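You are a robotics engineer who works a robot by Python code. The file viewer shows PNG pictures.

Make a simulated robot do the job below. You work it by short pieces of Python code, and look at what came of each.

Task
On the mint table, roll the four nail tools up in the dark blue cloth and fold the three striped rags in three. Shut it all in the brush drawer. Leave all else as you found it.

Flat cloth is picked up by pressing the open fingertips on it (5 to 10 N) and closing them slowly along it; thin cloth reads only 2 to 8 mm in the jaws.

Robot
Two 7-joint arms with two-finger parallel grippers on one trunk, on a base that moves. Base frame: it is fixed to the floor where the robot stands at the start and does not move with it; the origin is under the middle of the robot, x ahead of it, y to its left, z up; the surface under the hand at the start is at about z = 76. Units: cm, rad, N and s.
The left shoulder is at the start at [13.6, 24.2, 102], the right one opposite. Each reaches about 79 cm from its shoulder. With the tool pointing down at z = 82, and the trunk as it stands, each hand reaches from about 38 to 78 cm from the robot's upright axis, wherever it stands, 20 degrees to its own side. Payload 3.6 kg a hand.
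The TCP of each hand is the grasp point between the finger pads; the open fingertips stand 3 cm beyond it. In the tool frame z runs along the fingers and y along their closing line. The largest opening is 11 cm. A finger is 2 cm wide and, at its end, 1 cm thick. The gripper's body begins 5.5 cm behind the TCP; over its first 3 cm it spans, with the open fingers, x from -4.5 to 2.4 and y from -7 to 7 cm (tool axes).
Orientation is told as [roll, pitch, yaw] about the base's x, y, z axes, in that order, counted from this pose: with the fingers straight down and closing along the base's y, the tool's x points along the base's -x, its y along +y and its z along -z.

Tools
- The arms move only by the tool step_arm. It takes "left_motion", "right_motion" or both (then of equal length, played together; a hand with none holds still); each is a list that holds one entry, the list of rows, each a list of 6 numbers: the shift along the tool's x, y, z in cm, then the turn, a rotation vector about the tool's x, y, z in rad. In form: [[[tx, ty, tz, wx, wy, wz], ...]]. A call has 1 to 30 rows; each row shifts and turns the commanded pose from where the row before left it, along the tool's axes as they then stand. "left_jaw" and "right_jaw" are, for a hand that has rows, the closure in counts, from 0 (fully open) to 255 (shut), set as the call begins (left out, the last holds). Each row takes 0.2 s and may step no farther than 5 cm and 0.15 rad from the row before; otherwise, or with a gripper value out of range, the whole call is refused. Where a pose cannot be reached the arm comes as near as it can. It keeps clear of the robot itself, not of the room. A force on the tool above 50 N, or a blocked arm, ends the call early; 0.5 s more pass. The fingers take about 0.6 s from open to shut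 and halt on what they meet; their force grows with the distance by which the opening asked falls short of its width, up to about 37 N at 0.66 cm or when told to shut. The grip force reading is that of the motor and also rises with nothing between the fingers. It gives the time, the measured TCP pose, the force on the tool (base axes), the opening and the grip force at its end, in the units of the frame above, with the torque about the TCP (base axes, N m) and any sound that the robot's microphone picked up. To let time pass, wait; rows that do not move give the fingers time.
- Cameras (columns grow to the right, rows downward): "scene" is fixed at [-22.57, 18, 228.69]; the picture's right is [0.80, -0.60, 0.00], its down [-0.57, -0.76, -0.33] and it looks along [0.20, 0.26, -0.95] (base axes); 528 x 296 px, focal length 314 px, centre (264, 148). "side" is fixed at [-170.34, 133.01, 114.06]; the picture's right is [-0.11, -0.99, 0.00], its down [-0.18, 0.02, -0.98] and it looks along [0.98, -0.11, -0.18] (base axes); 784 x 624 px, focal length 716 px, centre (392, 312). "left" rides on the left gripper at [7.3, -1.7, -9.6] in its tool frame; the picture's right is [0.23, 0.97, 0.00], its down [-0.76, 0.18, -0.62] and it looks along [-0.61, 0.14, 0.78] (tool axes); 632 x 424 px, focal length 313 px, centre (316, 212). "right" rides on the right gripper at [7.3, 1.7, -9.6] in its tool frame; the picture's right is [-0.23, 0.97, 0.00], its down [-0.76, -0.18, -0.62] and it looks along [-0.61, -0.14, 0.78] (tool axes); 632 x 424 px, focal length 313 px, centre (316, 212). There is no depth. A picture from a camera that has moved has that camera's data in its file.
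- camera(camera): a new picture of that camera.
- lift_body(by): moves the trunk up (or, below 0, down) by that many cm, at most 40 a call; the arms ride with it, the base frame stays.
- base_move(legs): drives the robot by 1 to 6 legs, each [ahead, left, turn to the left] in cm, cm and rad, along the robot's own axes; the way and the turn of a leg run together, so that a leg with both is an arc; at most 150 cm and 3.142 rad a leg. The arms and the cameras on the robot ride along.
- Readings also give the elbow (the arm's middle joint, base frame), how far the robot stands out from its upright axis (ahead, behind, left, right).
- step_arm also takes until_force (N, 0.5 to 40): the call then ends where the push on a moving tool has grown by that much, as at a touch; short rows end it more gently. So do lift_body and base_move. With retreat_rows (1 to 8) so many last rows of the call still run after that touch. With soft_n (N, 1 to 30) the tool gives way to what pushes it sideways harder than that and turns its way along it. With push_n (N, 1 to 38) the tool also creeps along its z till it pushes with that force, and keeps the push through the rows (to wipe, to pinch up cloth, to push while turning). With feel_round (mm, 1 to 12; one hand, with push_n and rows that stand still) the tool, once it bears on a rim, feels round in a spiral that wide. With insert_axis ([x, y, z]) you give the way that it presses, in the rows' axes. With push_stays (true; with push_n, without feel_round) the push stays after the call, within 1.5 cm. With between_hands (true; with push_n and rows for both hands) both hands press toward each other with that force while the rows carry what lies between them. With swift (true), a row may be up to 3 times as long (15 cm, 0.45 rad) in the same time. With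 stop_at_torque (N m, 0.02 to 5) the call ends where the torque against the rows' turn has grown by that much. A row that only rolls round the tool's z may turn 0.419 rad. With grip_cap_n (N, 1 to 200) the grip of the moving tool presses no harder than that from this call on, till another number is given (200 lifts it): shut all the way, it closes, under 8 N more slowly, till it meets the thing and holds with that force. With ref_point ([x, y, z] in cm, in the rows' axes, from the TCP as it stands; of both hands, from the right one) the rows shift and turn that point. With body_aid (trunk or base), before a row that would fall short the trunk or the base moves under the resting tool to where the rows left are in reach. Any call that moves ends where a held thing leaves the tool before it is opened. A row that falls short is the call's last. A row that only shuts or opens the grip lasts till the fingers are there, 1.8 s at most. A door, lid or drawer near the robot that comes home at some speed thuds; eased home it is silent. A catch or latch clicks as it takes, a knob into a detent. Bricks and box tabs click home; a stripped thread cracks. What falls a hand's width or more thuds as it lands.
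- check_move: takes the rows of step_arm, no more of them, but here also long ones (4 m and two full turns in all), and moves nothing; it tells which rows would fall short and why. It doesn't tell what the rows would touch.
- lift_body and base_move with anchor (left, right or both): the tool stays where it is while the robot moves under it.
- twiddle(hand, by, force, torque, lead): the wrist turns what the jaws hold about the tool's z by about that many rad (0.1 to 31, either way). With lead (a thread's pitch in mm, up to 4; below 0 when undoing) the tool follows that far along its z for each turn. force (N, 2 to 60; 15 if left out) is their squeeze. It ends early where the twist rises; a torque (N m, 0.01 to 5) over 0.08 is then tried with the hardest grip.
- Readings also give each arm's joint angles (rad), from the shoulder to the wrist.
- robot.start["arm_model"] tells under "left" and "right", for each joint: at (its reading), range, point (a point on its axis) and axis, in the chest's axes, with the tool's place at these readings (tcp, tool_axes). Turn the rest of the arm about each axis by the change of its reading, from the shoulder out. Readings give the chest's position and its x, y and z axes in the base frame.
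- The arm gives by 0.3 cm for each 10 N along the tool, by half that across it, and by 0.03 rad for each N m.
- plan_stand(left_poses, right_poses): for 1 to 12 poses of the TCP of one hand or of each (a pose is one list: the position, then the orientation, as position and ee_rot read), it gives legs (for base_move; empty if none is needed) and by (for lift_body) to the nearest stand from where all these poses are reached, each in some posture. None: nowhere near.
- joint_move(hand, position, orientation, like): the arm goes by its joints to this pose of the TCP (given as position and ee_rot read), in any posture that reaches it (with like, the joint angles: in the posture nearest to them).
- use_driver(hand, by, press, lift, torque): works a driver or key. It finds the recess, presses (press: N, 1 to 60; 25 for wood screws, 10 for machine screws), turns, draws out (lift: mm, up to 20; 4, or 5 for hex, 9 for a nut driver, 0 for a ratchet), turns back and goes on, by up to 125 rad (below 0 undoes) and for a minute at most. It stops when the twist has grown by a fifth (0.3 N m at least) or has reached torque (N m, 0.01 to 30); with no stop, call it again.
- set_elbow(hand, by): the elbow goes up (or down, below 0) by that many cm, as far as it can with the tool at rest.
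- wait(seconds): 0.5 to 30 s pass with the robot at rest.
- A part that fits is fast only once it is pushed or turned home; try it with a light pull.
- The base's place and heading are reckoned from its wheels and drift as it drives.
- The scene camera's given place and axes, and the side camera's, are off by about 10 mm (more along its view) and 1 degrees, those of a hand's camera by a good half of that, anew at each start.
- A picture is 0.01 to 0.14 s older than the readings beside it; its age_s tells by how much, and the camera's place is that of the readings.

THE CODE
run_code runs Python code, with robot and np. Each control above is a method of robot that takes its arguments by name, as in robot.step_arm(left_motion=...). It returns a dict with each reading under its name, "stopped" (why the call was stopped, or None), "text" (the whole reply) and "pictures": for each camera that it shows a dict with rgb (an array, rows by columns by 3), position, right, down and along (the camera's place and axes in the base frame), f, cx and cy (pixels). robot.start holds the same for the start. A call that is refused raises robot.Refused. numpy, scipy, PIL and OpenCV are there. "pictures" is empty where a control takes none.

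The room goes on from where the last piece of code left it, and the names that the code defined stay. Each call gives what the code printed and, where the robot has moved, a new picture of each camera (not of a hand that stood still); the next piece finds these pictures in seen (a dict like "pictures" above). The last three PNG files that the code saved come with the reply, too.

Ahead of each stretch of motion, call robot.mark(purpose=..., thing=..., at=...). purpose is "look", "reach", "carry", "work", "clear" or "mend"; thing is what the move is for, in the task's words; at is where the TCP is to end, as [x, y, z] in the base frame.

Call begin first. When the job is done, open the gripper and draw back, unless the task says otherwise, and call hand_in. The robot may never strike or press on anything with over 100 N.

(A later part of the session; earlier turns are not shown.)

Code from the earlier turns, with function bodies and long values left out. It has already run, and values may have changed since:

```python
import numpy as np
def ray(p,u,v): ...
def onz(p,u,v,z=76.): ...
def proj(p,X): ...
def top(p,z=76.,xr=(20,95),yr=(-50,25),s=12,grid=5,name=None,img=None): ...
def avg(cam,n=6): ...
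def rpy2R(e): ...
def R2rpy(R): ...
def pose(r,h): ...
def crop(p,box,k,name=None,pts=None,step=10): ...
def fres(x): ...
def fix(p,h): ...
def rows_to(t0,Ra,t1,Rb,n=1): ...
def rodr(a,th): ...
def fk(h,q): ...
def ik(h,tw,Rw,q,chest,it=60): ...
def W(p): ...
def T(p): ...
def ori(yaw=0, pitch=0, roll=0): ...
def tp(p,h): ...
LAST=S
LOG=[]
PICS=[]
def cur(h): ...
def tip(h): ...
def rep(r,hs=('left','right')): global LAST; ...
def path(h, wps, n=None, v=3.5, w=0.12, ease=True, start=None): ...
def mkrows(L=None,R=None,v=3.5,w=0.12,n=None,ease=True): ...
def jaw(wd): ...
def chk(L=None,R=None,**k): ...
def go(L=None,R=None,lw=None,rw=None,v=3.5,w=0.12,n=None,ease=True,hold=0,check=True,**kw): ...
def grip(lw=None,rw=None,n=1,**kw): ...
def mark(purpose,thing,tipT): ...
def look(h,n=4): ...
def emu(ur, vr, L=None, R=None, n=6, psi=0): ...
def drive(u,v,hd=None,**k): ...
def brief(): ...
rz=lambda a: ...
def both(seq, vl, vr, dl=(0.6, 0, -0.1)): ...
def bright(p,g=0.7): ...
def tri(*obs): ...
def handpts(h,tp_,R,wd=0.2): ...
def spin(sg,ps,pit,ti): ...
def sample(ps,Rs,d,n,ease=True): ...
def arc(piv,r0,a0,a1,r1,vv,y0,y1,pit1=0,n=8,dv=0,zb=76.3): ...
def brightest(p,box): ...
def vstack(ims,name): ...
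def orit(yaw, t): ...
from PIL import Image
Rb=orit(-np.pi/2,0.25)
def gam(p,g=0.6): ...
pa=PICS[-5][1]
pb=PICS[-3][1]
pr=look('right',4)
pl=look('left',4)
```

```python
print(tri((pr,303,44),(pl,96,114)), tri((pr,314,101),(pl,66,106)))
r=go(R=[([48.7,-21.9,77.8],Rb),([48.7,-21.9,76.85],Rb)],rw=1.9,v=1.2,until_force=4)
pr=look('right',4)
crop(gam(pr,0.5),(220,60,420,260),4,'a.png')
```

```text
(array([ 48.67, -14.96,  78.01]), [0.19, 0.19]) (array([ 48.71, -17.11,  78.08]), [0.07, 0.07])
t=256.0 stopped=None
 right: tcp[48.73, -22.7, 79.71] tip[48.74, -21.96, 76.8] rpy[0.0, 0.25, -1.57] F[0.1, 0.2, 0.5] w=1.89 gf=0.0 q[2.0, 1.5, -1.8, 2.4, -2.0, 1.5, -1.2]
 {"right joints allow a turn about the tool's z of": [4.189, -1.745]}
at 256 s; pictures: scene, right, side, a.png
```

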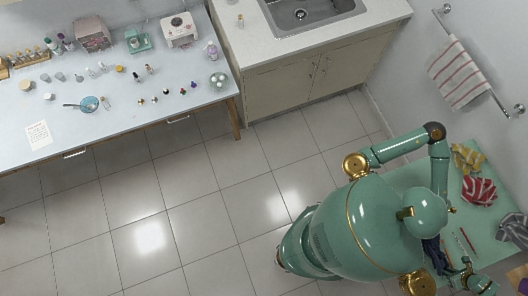

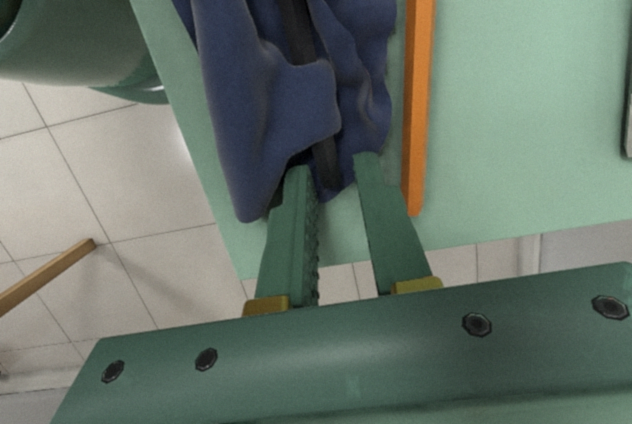

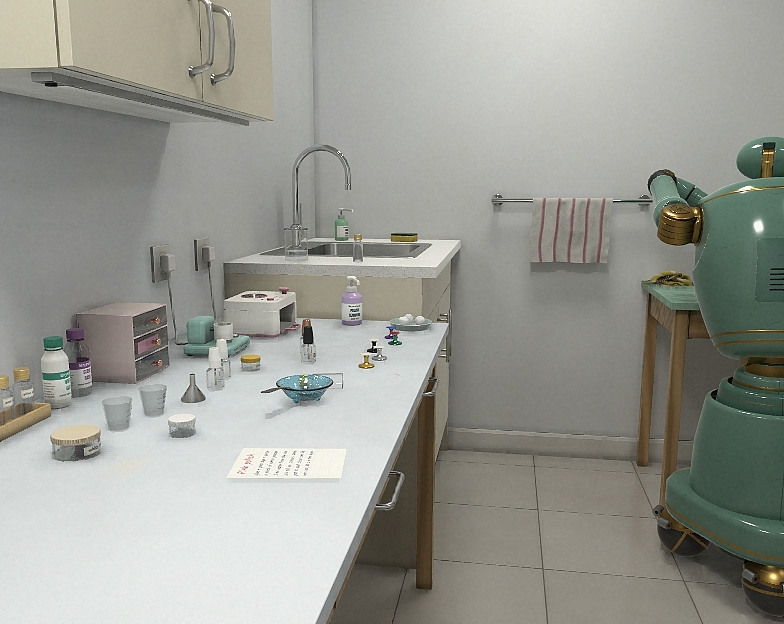

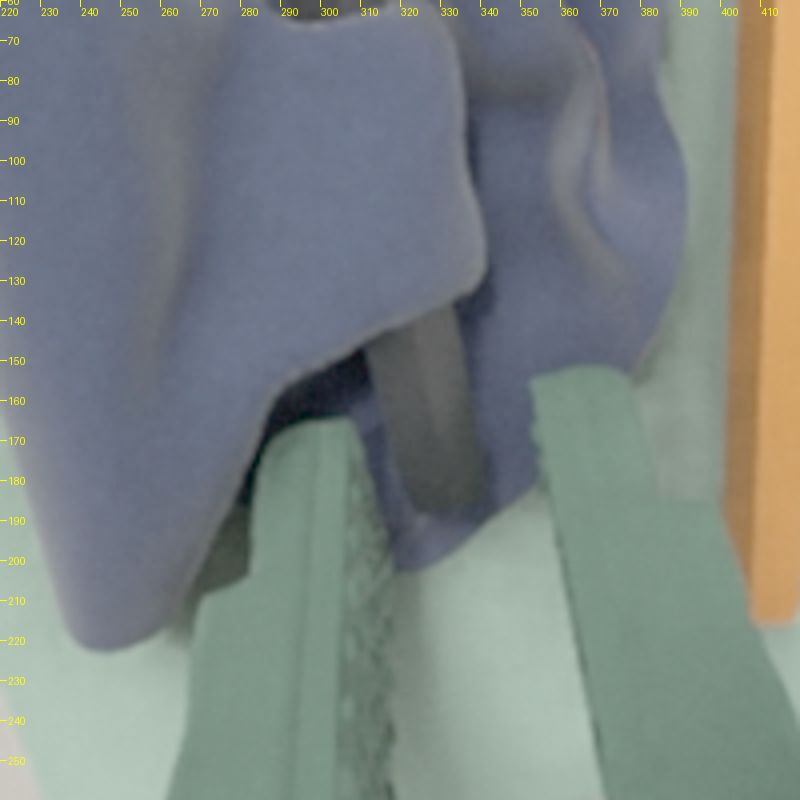

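```python
p1=PICS[-3][1]
print(tri((pr,329,188),(p1,336,206)))
r=go(R=[([48.7,-21.4,77.1],Rb)],v=1)
r=grip(rw=0,grip_cap_n=32)
pr=look('right',4)
crop(gam(pr,0.5),(220,60,420,260),4,'a.png')
```

```text
(array([ 48.75, -21.78,  78.71]), [0.0, 0.0])
t=256.5 stopped=None
 right: tcp[48.7, -22.12, 79.98] tip[48.7, -21.38, 77.07] rpy[0.0, 0.25, -1.57] F[0.3, 0.1, 0.5] w=1.89 gf=0.0 q[2.0, 1.5, -1.8, 2.4, -2.0, 1.5, -1.1]
 {"right joints allow a turn about the tool's z of": [4.014, -1.745]}
t=257.6 stopped=None
 right: tcp[48.71, -22.15, 80.03] tip[48.71, -21.4, 77.12] rpy[0.0, 0.25, -1.57] F[0.1, -0.1, 0.1] w=0.87 gf=26.9 q[2.0, 1.5, -1.8, 2.4, -2.0, 1.5, -1.1]
 {'left_mean force': [0.82, -0.03, -0.1], 'right_mean force': [0.27, -0.01, 0.31], "right joints allow a turn about the tool's z of": [4.014, -1.745]}
at 258 s; pictures: scene, right, side, a.png
```

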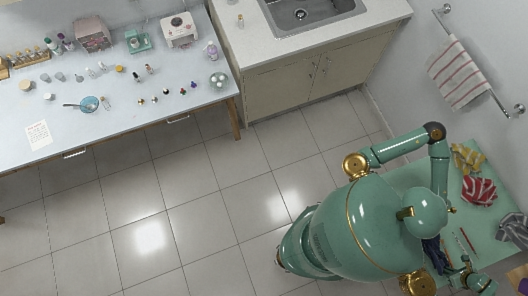

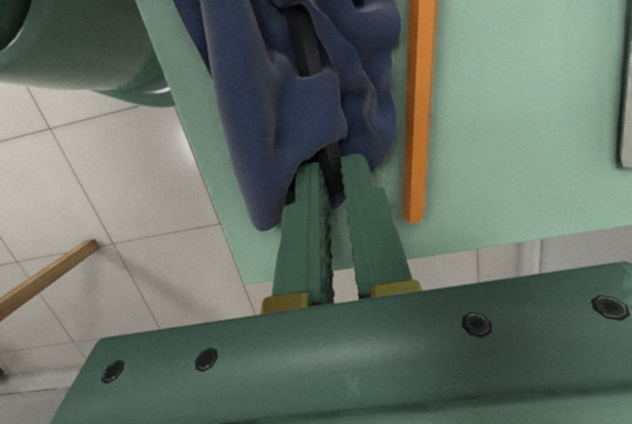

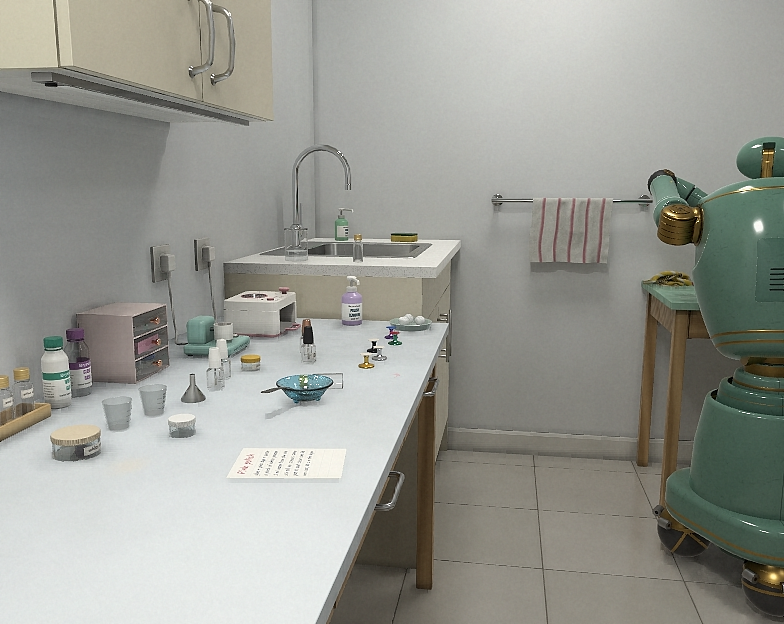

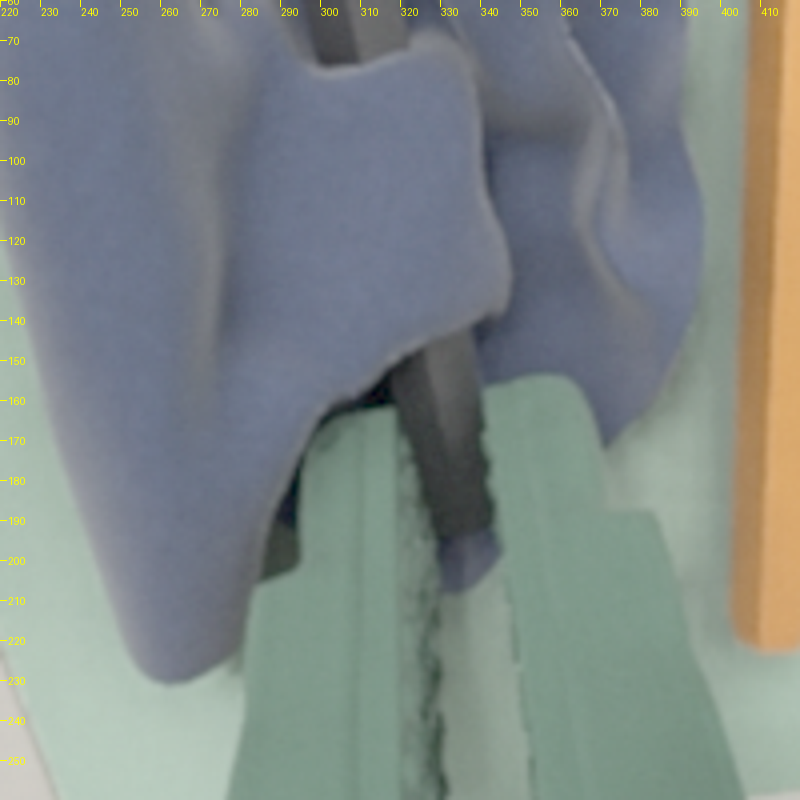

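```python
mark('mend','dark blue cloth',[48.7,14,78.6])
r=go(L=[([48.2,4,79],None),([48.7,14,78.6],None)],lw=0,v=1.0,ease=False,until_force=12,grip_cap_n=28)
print(LAST['right_force'] if 'right_force' in LAST else [k for k in LAST])
pr=look('right',3); pl=look('left',3)
vstack([Image.fromarray(gam(pr)['rgb']),Image.fromarray(gam(pl)['rgb'])],'a.png')
```

```text
t=264.6 stopped=None
 left: tcp[48.79, 14.9, 81.48] tip[48.66, 14.01, 78.62] rpy[-0.3, 0.04, -0.01] F[0.5, -0.5, 0.1] w=0.19 gf=37.4 q[2.3, 0.6, -2.1, 2.4, 1.9, -0.9, 1.9]
 {"left joints allow a turn about the tool's z of": [5.236, -1.571]}
[0.2, 0.7, -0.2]
at 266 s; pictures: scene, left, side, a.png
```

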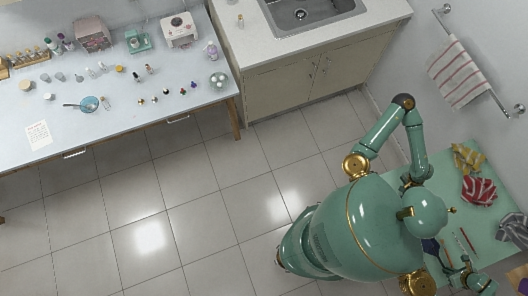

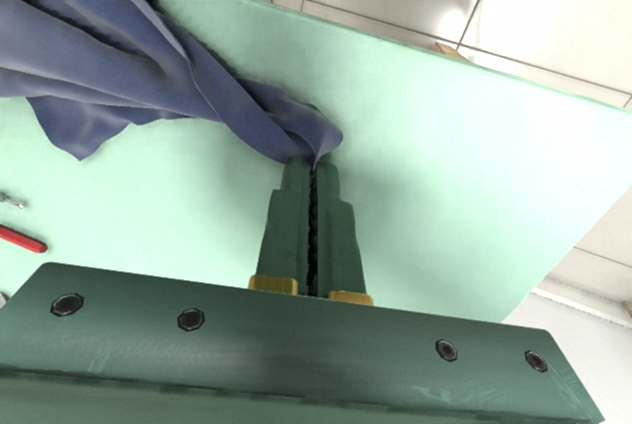

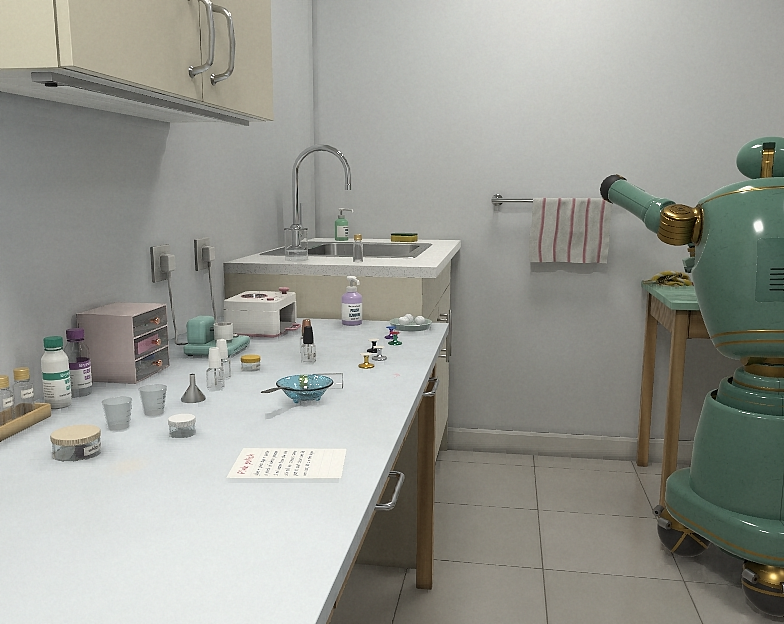

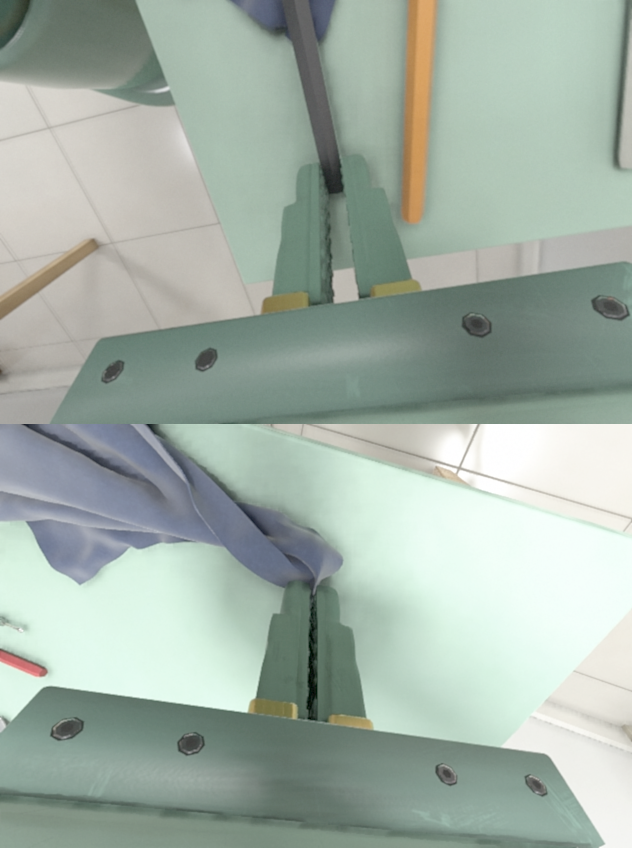

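```python
mark('mend','dark blue cloth',[49.5,25,78.6])
r=go(L=[([49.5,25,78.6],None)],lw=0,v=1.0,ease=False,until_force=10,grip_cap_n=18)
pr=look('right',3); pl=look('left',3); ps=avg('scene',4)
vstack([Image.fromarray(gam(pr)['rgb']),Image.fromarray(gam(pl)['rgb'])],'a.png')
crop(ps,(380,120,528,296),5,'b.png')
```

```text
t=270.5 stopped=None
 left: tcp[49.63, 25.75, 81.51] tip[49.5, 24.86, 78.65] rpy[-0.3, 0.04, -0.01] F[0.8, -0.4, -0.5] w=0.19 gf=19.4 q[2.3, 1.0, -2.2, 2.4, 2.0, -1.2, 1.6]
 {"left joints allow a turn about the tool's z of": [4.712, -1.571]}
at 271 s; pictures: scene, left, side, a.png, b.png
```

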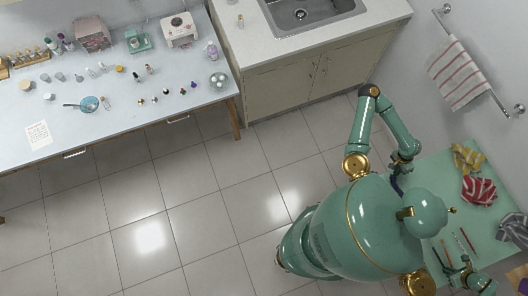

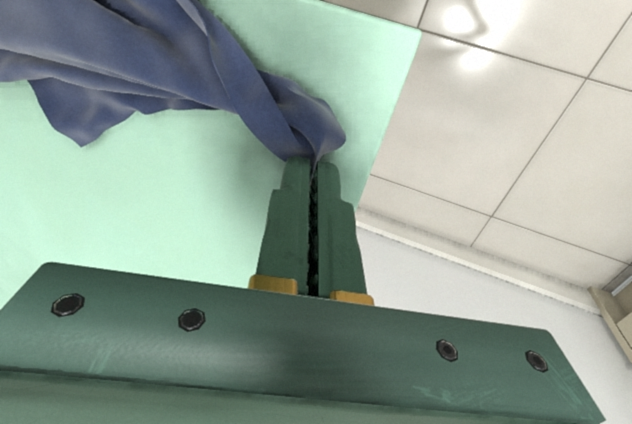

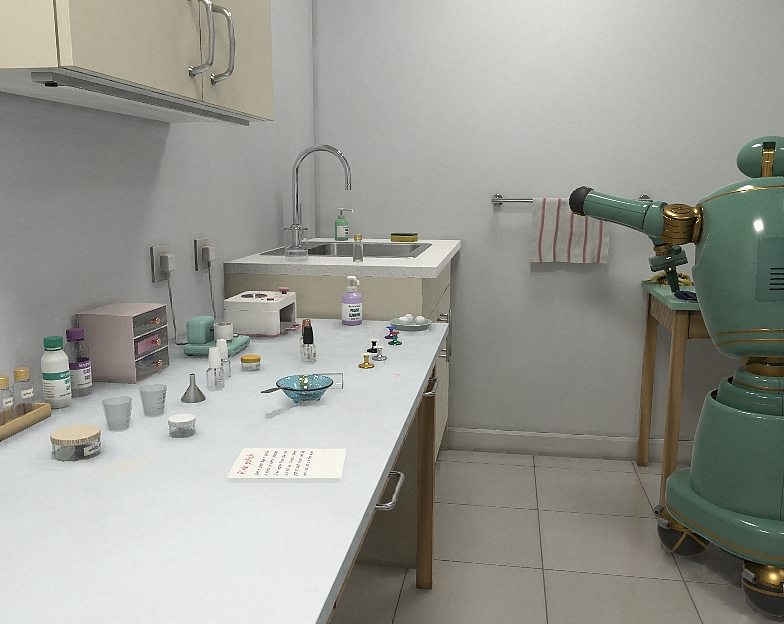

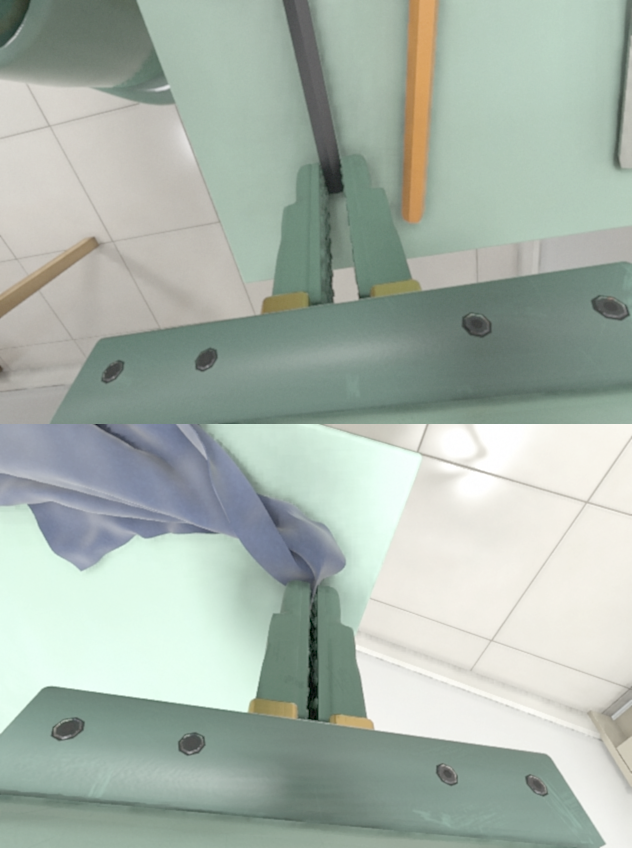

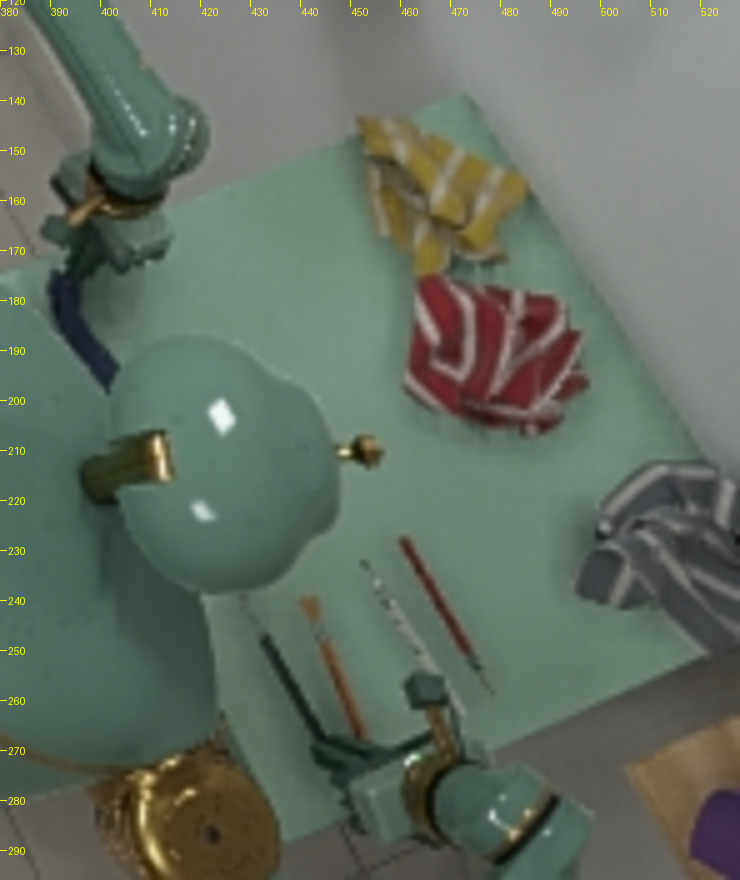

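```python
mark('mend','black nail tool',[48.7,-21.4,76.45])
r=go(R=[([48.7,-21.4,76.45],None)],v=1,until_force=4)
r=grip(rw=2.6,n=2)
print(onz(pl,83,147,76.3))
top(gam(pl),76.5,(40,66),(-4,30),s=26,grid=2,name='t.png')
print(len(LOG), type(LOG[0]), (LOG[0].keys() if isinstance(LOG[0],dict) else LOG[0]))
```

```text
t=271.6 stopped=stopped in row 1 (right hand): the force on the tool changed by as much as was asked; the commanded pose now lies on the row's line, as far along as the tool got
 right: tcp[48.68, -22.12, 79.6] tip[48.68, -21.37, 76.7] rpy[0.0, 0.25, -1.57] F[-0.2, 0.5, 1.6] w=0.87 gf=27.5 q[2.0, 1.5, -1.8, 2.4, -2.0, 1.5, -1.1]
 {"right joints allow a turn about the tool's z of": [4.014, -1.745], 'stopped in row 1 (right hand)': "the force on the tool changed by as much as was asked; the commanded pose now lies on the row's line, as far along as the tool got"}
t=272.4 stopped=None
 right: tcp[48.73, -22.11, 79.55] tip[48.73, -21.36, 76.64] rpy[0.0, 0.25, -1.57] F[0.2, 0.6, 0.2] w=2.57 gf=0.0 q[2.0, 1.5, -1.8, 2.4, -2.0, 1.5, -1.1]
 {'left_mean force': [0.8, -0.62, 0.12], 'right_mean force': [0.01, 0.38, 0.71], "right joints allow a turn about the tool's z of": [4.014, -1.745]}
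[54.55332412  8.90433905 76.3       ]
111 <class 'str'> t: 4.1
left_position: [46.93, 6.54, 89.77]
left_ee_rot: [-0.007, 0.0, 0.009]
left_force: [0.0, -0.3, -0.5]
left_ft_torque: [0.04, 0.0, 0.0]
left_grip_width: 11.0
left_grip_force: 0.0
left_joint angles: [1.97, 0.447, -1.421, 1.967, 2.417, -2.107, 2.265]
left_elbow: [42.89, 35.0, 104.39]
right_position: [40.55, -26.89, 83.1]
right_ee_rot: [-0.002, 0.002, -1.841]
right_force: [0.1, -0.3, 0.2]
right_ft_torque: [0.03, 0.03, 0.0]
right_grip_width: 4.46
right_grip_force: 0.0
right_joint angles: [1.311, 1.143, -0.901, 2.41, -2.478, 2.299, -0.962]
right_elbow: [27.1, -51.61, 95.1]
right joints allow a turn about the tool's z of: [4.189, -2.269]
trunk travel left (down, up): [-14.0, 62.3]
robot x, y, heading: [0.17, 0.25, 0.001]
stands out: [53.0, 27.0, 41.0, 59.0]
chest position: [11.8, -0.01, 102.62]
chest axes: [[0.9452, 0.0, -0.3265], [0.0, 1.0, 0.0001], [0.3265, -0.0001, 0.9452]]
at 272 s; pictures: scene, right, side, t.png
```

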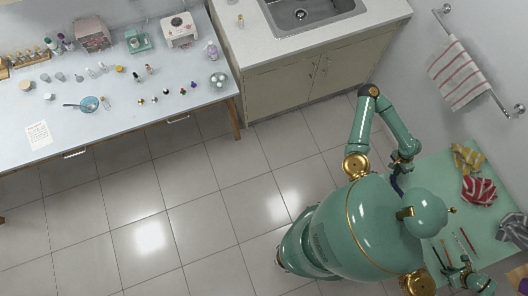

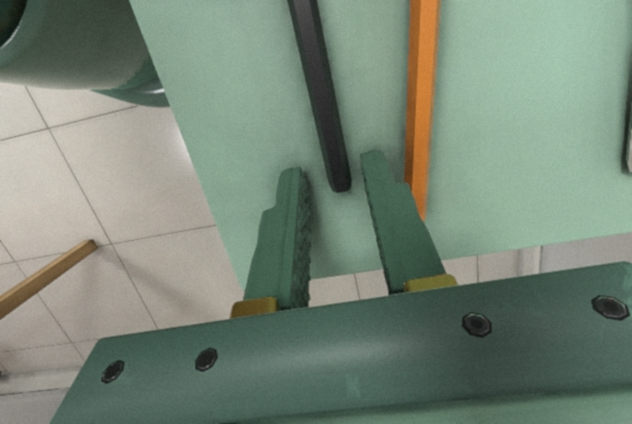

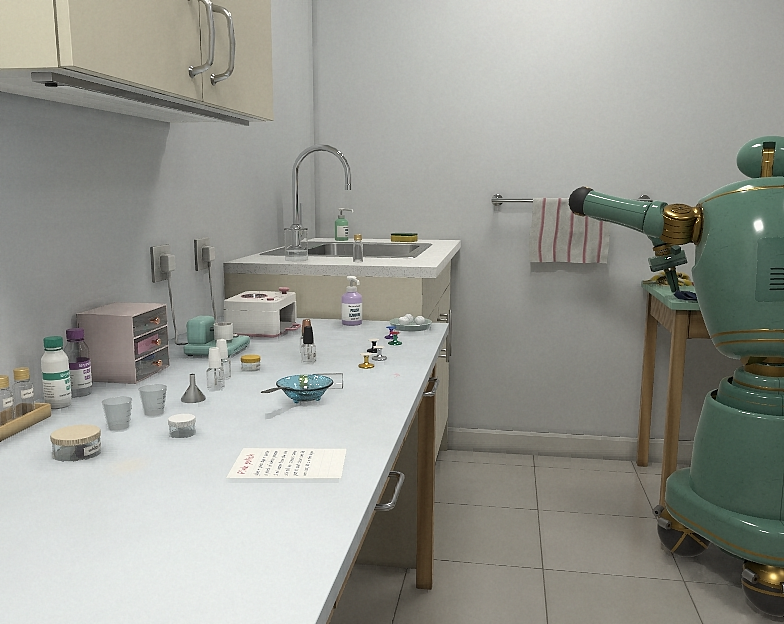

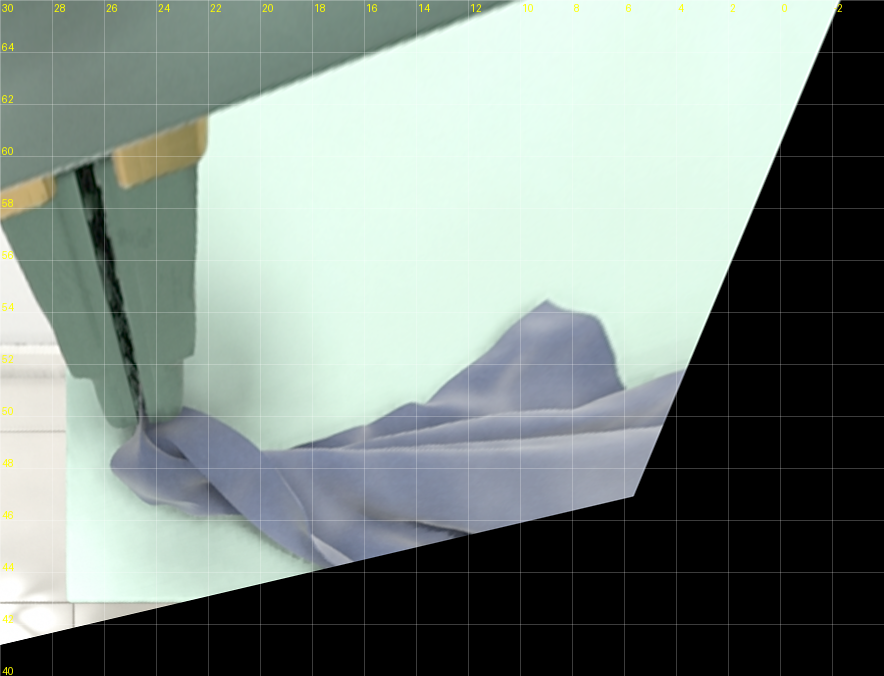

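```python
mark('mend','dark blue cloth',[53,8.8,80.5])
Rd=orit(-np.pi/2,0.15)
r=go(R=[([49,-19,82],Rb),([53,4,83],Rd),([53,8.0,80.5],Rd)],rw=3.0)
pr=look('right',4)
top(gam(pr),76.4,(42,62),(-8,20),s=34,grid=2,name='t.png')
```

```text
t=275.1 stopped=None
 right: tcp[52.99, 7.61, 83.35] tip[52.97, 8.04, 80.38] rpy[-0.01, 0.14, -1.57] F[0.1, 0.2, 0.2] w=3.07 gf=0.0 q[2.0, 0.3, -1.7, 2.0, -2.0, 1.6, -0.3]
 {"right joints allow a turn about the tool's z of": [3.84, -2.618]}
at 275 s; pictures: scene, right, side, t.png
```

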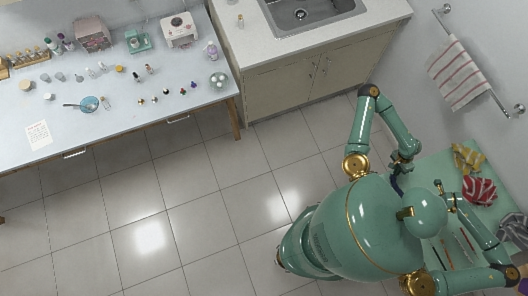

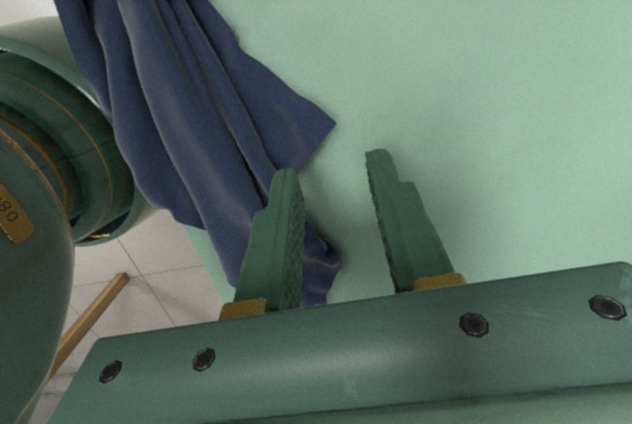

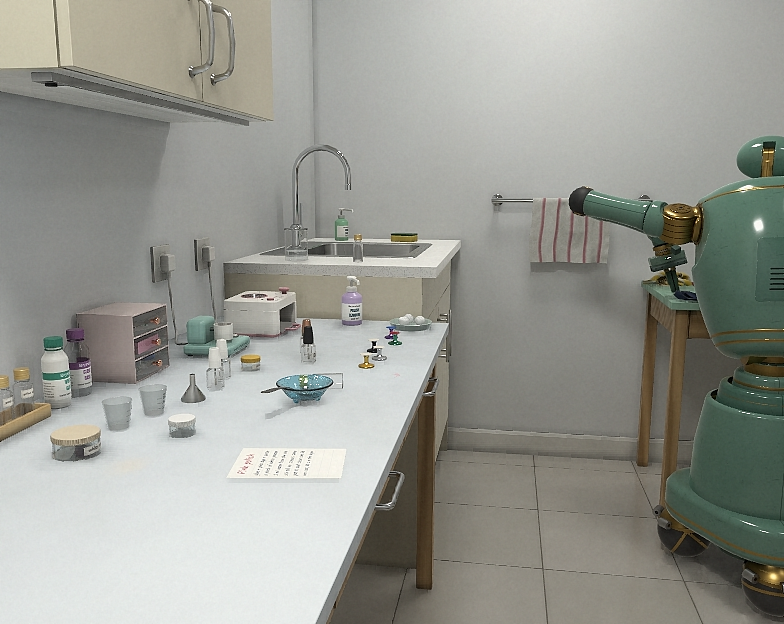

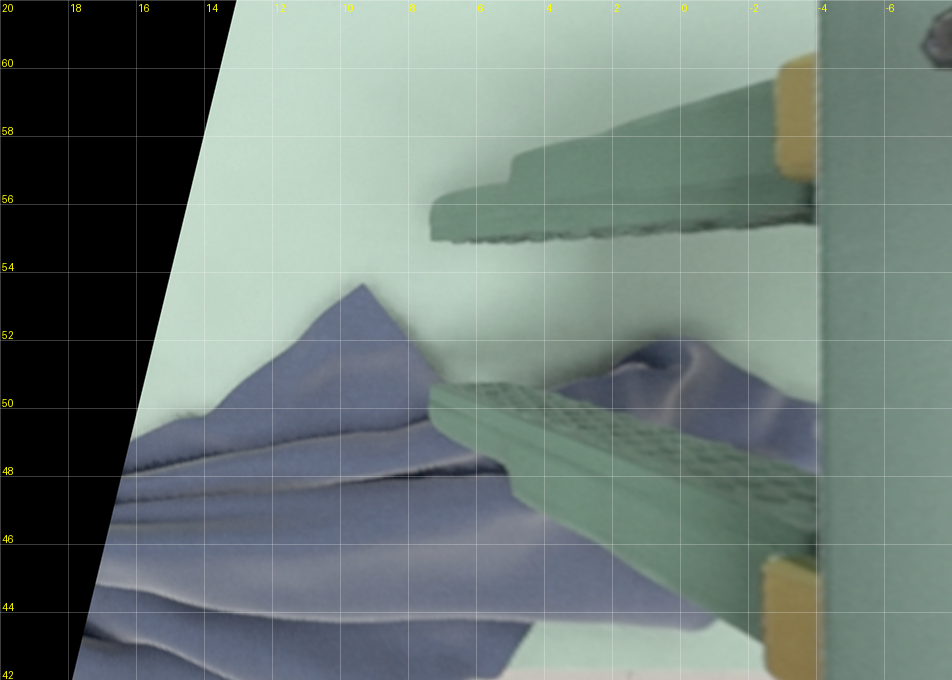

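```python
mark('mend','dark blue cloth',[51.4,9.6,76.3])
Rd=orit(-np.pi/2,0.06)
r=go(R=[([51.4,9.6,78],Rd),([51.35,9.6,76.65],Rd)],rw=2.0,v=2)
r=grip(rw=2.0,n=3,push_n=7)
t0=tip('right')
r=go(R=[(t0+[-0.4,0,0],None)],n=6,ease=False,hold=3,rw=0,push_n=7,grip_cap_n=18,check=False)
```

```text
t=276.2 stopped=None
 right: tcp[51.42, 9.43, 79.68] tip[51.42, 9.61, 76.69] rpy[0.0, 0.06, -1.57] F[0.1, 0.1, 0.2] w=2.01 gf=0.0 q[2.0, 0.2, -1.7, 2.0, -2.1, 1.6, -0.3]
 {"right joints allow a turn about the tool's z of": [3.84, -2.793]}
t=277.4 stopped=None
 right: tcp[51.4, 9.47, 79.38] tip[51.42, 9.65, 76.39] rpy[0.01, 0.06, -1.57] F[1.6, -0.7, 9.5] w=1.92 gf=0.1 q[2.0, 0.2, -1.8, 2.0, -2.1, 1.6, -0.3]
 {'left_mean force': [0.6, 0.06, -0.02], 'right_mean force': [0.01, -0.44, 5.45], "right joints allow a turn about the tool's z of": [3.665, -2.793]}
t=280.2 stopped=None
 right: tcp[51.03, 9.47, 79.39] tip[51.04, 9.65, 76.4] rpy[0.0, 0.06, -1.57] F[1.4, 0.4, 6.3] w=0.22 gf=18.7 q[2.0, 0.2, -1.8, 2.0, -2.1, 1.6, -0.2]
 {'left_mean force': [0.6, 0.06, -0.01], 'right_mean force': [1.77, -0.54, 7.25], "right joints allow a turn about the tool's z of": [3.665, -2.793]}
at 280 s; pictures: scene, right, side
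```

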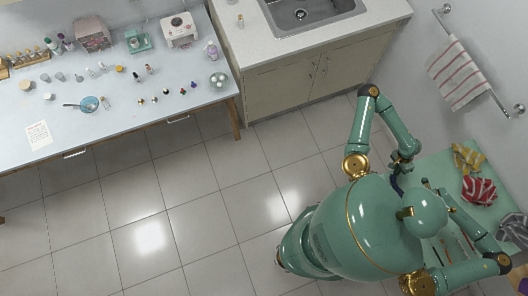

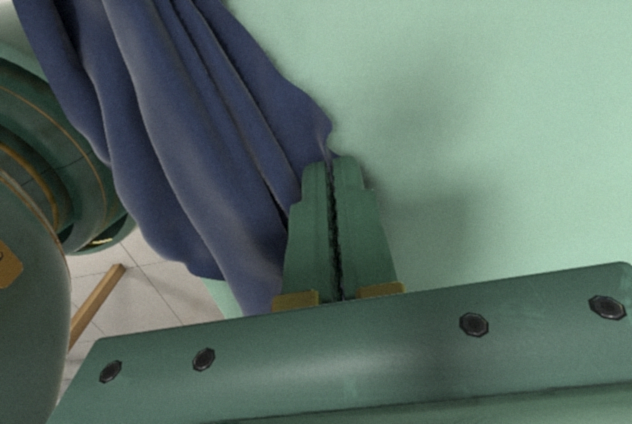

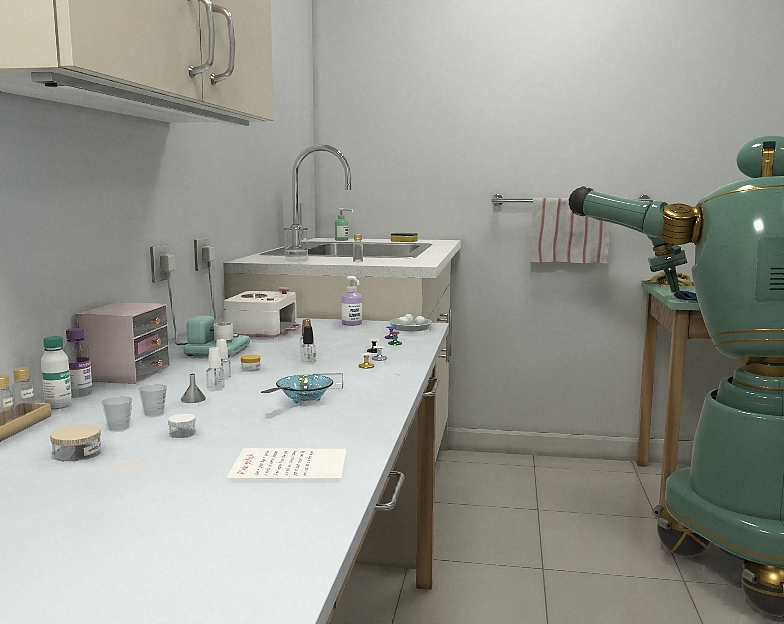

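```python
mark('mend','dark blue cloth',[52,5,101])
L=[([50.5,24,88],ori(0,0,-.4)),([52,23,101],ori(0,0,-.6))]
R=[([51.5,8,88],ori(-1.9,0,.3)),([52,5,101],ori(-2.2,0,.6))]
print(chk(L,R))
r=go(L,R,v=3)
pr=look('right',3); pl=look('left',3)
vstack([Image.fromarray(gam(pr)['rgb']),Image.fromarray(gam(pl)['rgb'])],'a.png')
```

```text
9 rows: every row is in reach
t=282.8 stopped=None
 left: tcp[51.97, 24.69, 103.5] tip[51.96, 23.0, 101.02] rpy[-0.6, 0.0, -0.0] F[1.0, -0.3, -0.2] w=0.19 gf=19.2 q[2.6, 1.1, -1.8, 2.2, 2.8, -1.5, 1.5]
 right: tcp[51.89, 3.32, 103.22] tip[51.89, 5.01, 100.74] rpy[-0.38, 0.48, -2.29] F[0.3, 0.7, 0.3] w=0.22 gf=18.6 q[2.0, 0.7, -1.1, 2.1, -1.7, 1.6, 0.1]
 {"left joints allow a turn about the tool's z of": [5.236, -1.571], "right joints allow a turn about the tool's z of": [2.793, -3.142]}
at 286 s; pictures: scene, right, left, side, a.png
```

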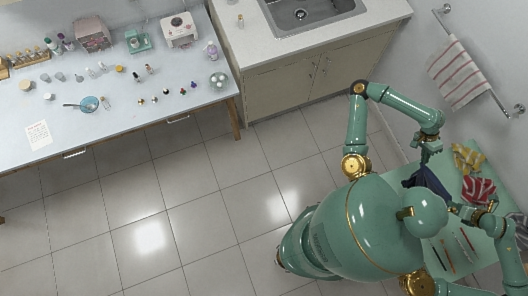

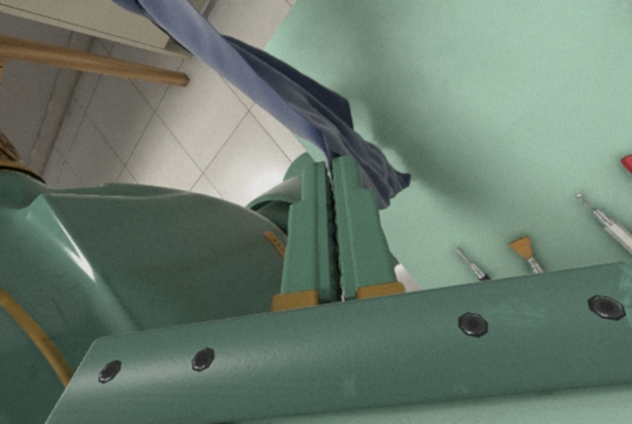

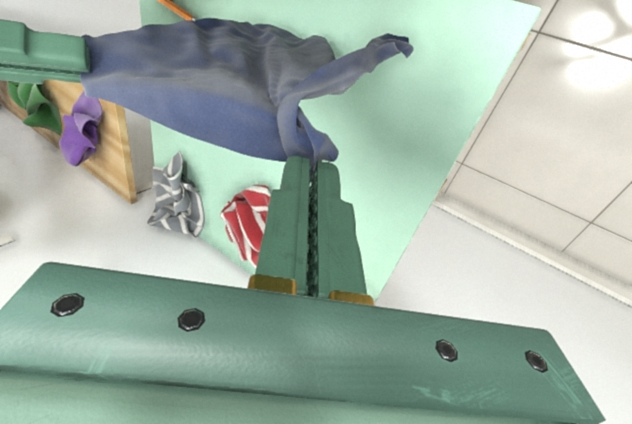

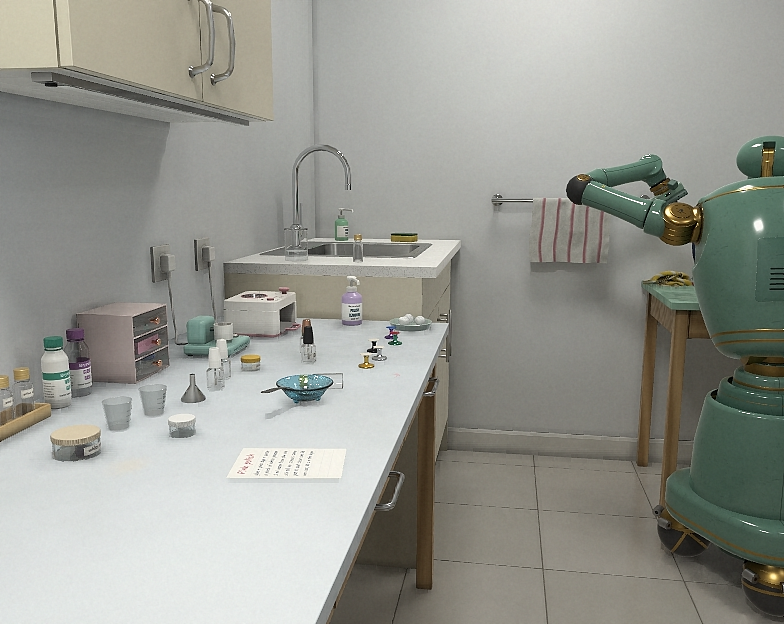

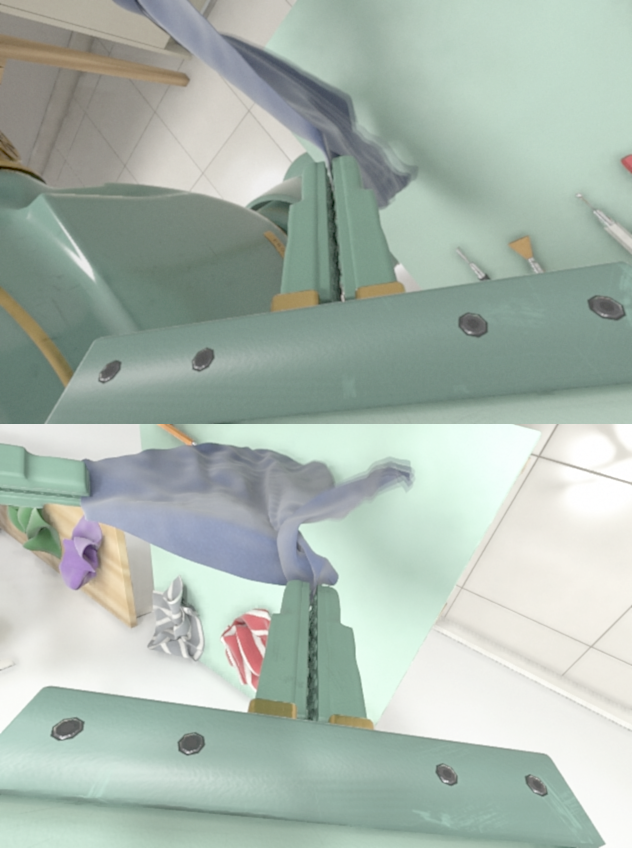

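```python
pl=look('left',3)
crop(gam(pl,0.7),(200,10,430,190),5,'a.png')
ps=avg('scene',4); crop(gam(ps),(380,120,500,240),7,'b.png')
```

```text
at 286 s; pictures: a.png, b.png
```

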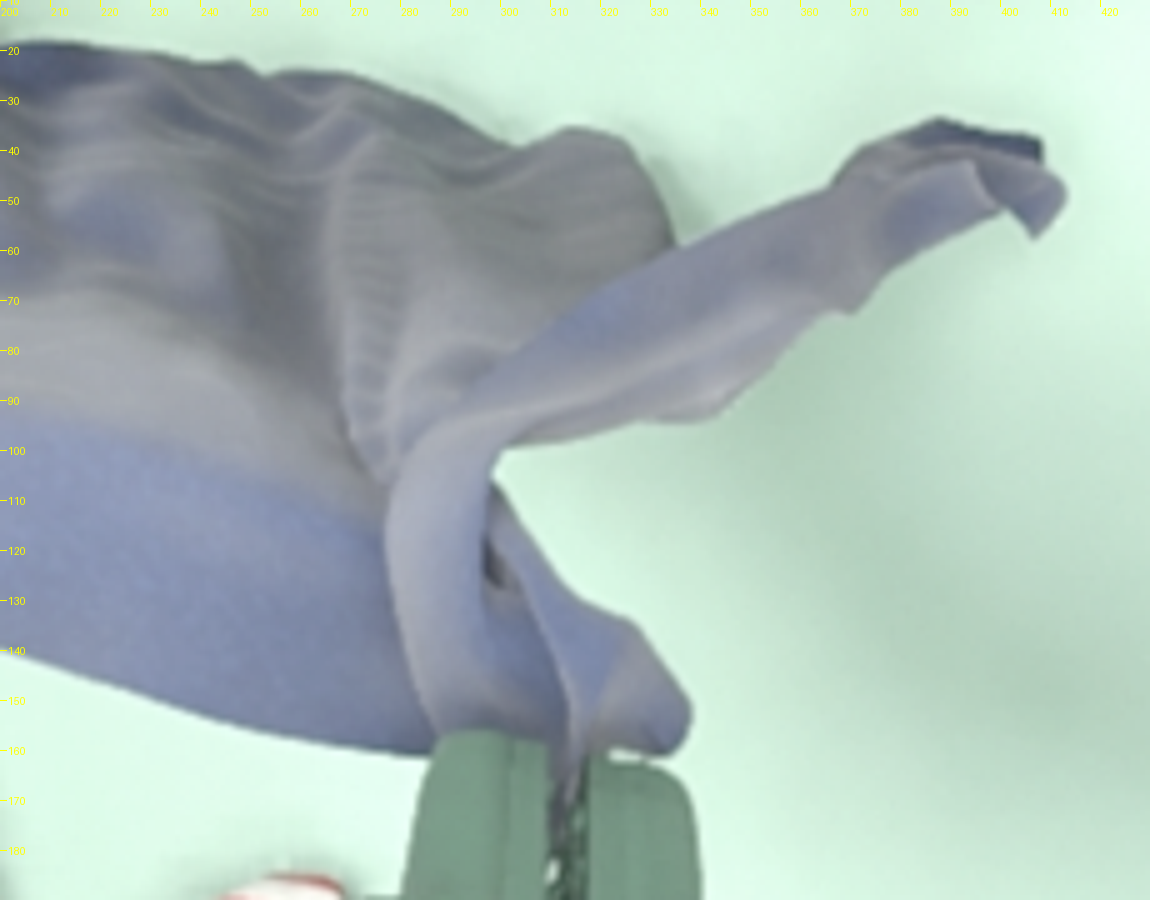

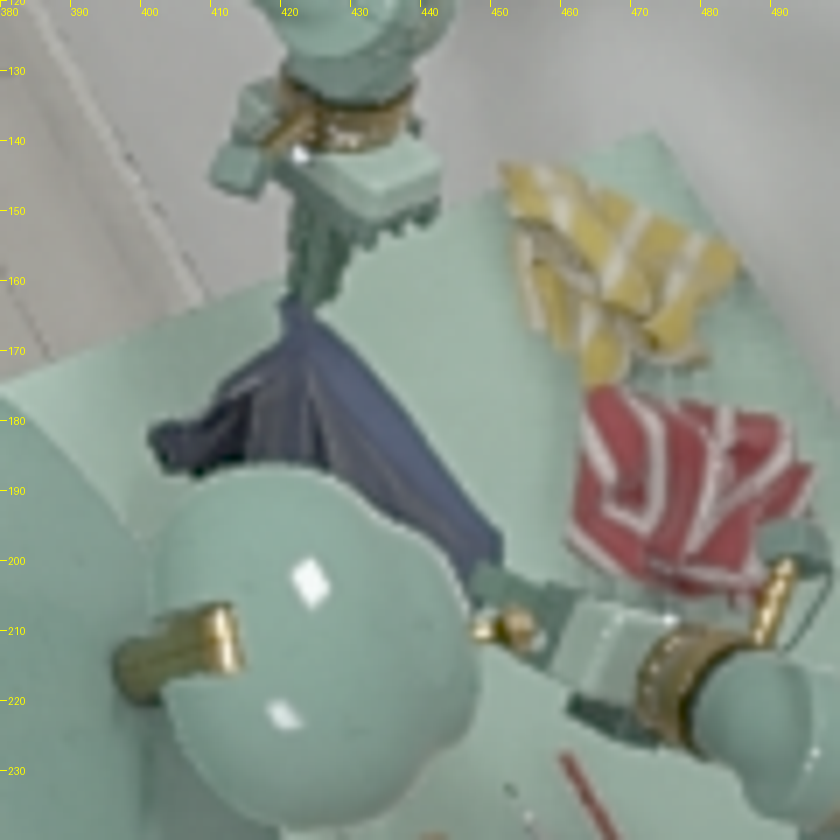

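```python
mark('mend','dark blue cloth',[52,23.7,101.5])
L=[([52,23.2,101.2],ori(-1.3,0,-.6)),([52,23.5,101.4],ori(-2.6,0,-.6)),([52,23.7,101.5],ori(-3.9,0,-.6))]
R=[([52,4.5,101.5],ori(-2.3,0,.6))]
print(chk(L,R,w=0.14))
r=go(L,R,v=3,w=0.14)
pr=look('right',3); pl=look('left',3)
vstack([Image.fromarray(gam(pr)['rgb']),Image.fromarray(gam(pl)['rgb'])],'a.png')
```

```text
29 rows: every row is in reach
t=292.0 stopped=None
 left: tcp[52.03, 25.41, 103.95] tip[52.03, 23.7, 101.48] rpy[0.46, 0.4, 2.48] F[0.8, 0.2, -0.5] w=0.19 gf=19.0 q[1.9, 1.1, -0.9, 2.2, 2.8, -1.8, -2.1]
 right: tcp[51.89, 2.8, 103.87] tip[51.89, 4.5, 101.4] rpy[-0.43, 0.44, -2.4] F[0.4, 0.6, 0.1] w=0.22 gf=18.8 q[2.0, 0.7, -1.1, 2.1, -1.6, 1.6, 0.2]
 {"left joints allow a turn about the tool's z of": [1.222, -5.585], "right joints allow a turn about the tool's z of": [2.793, -3.142]}
at 292 s; pictures: scene, right, left, side, a.png
```

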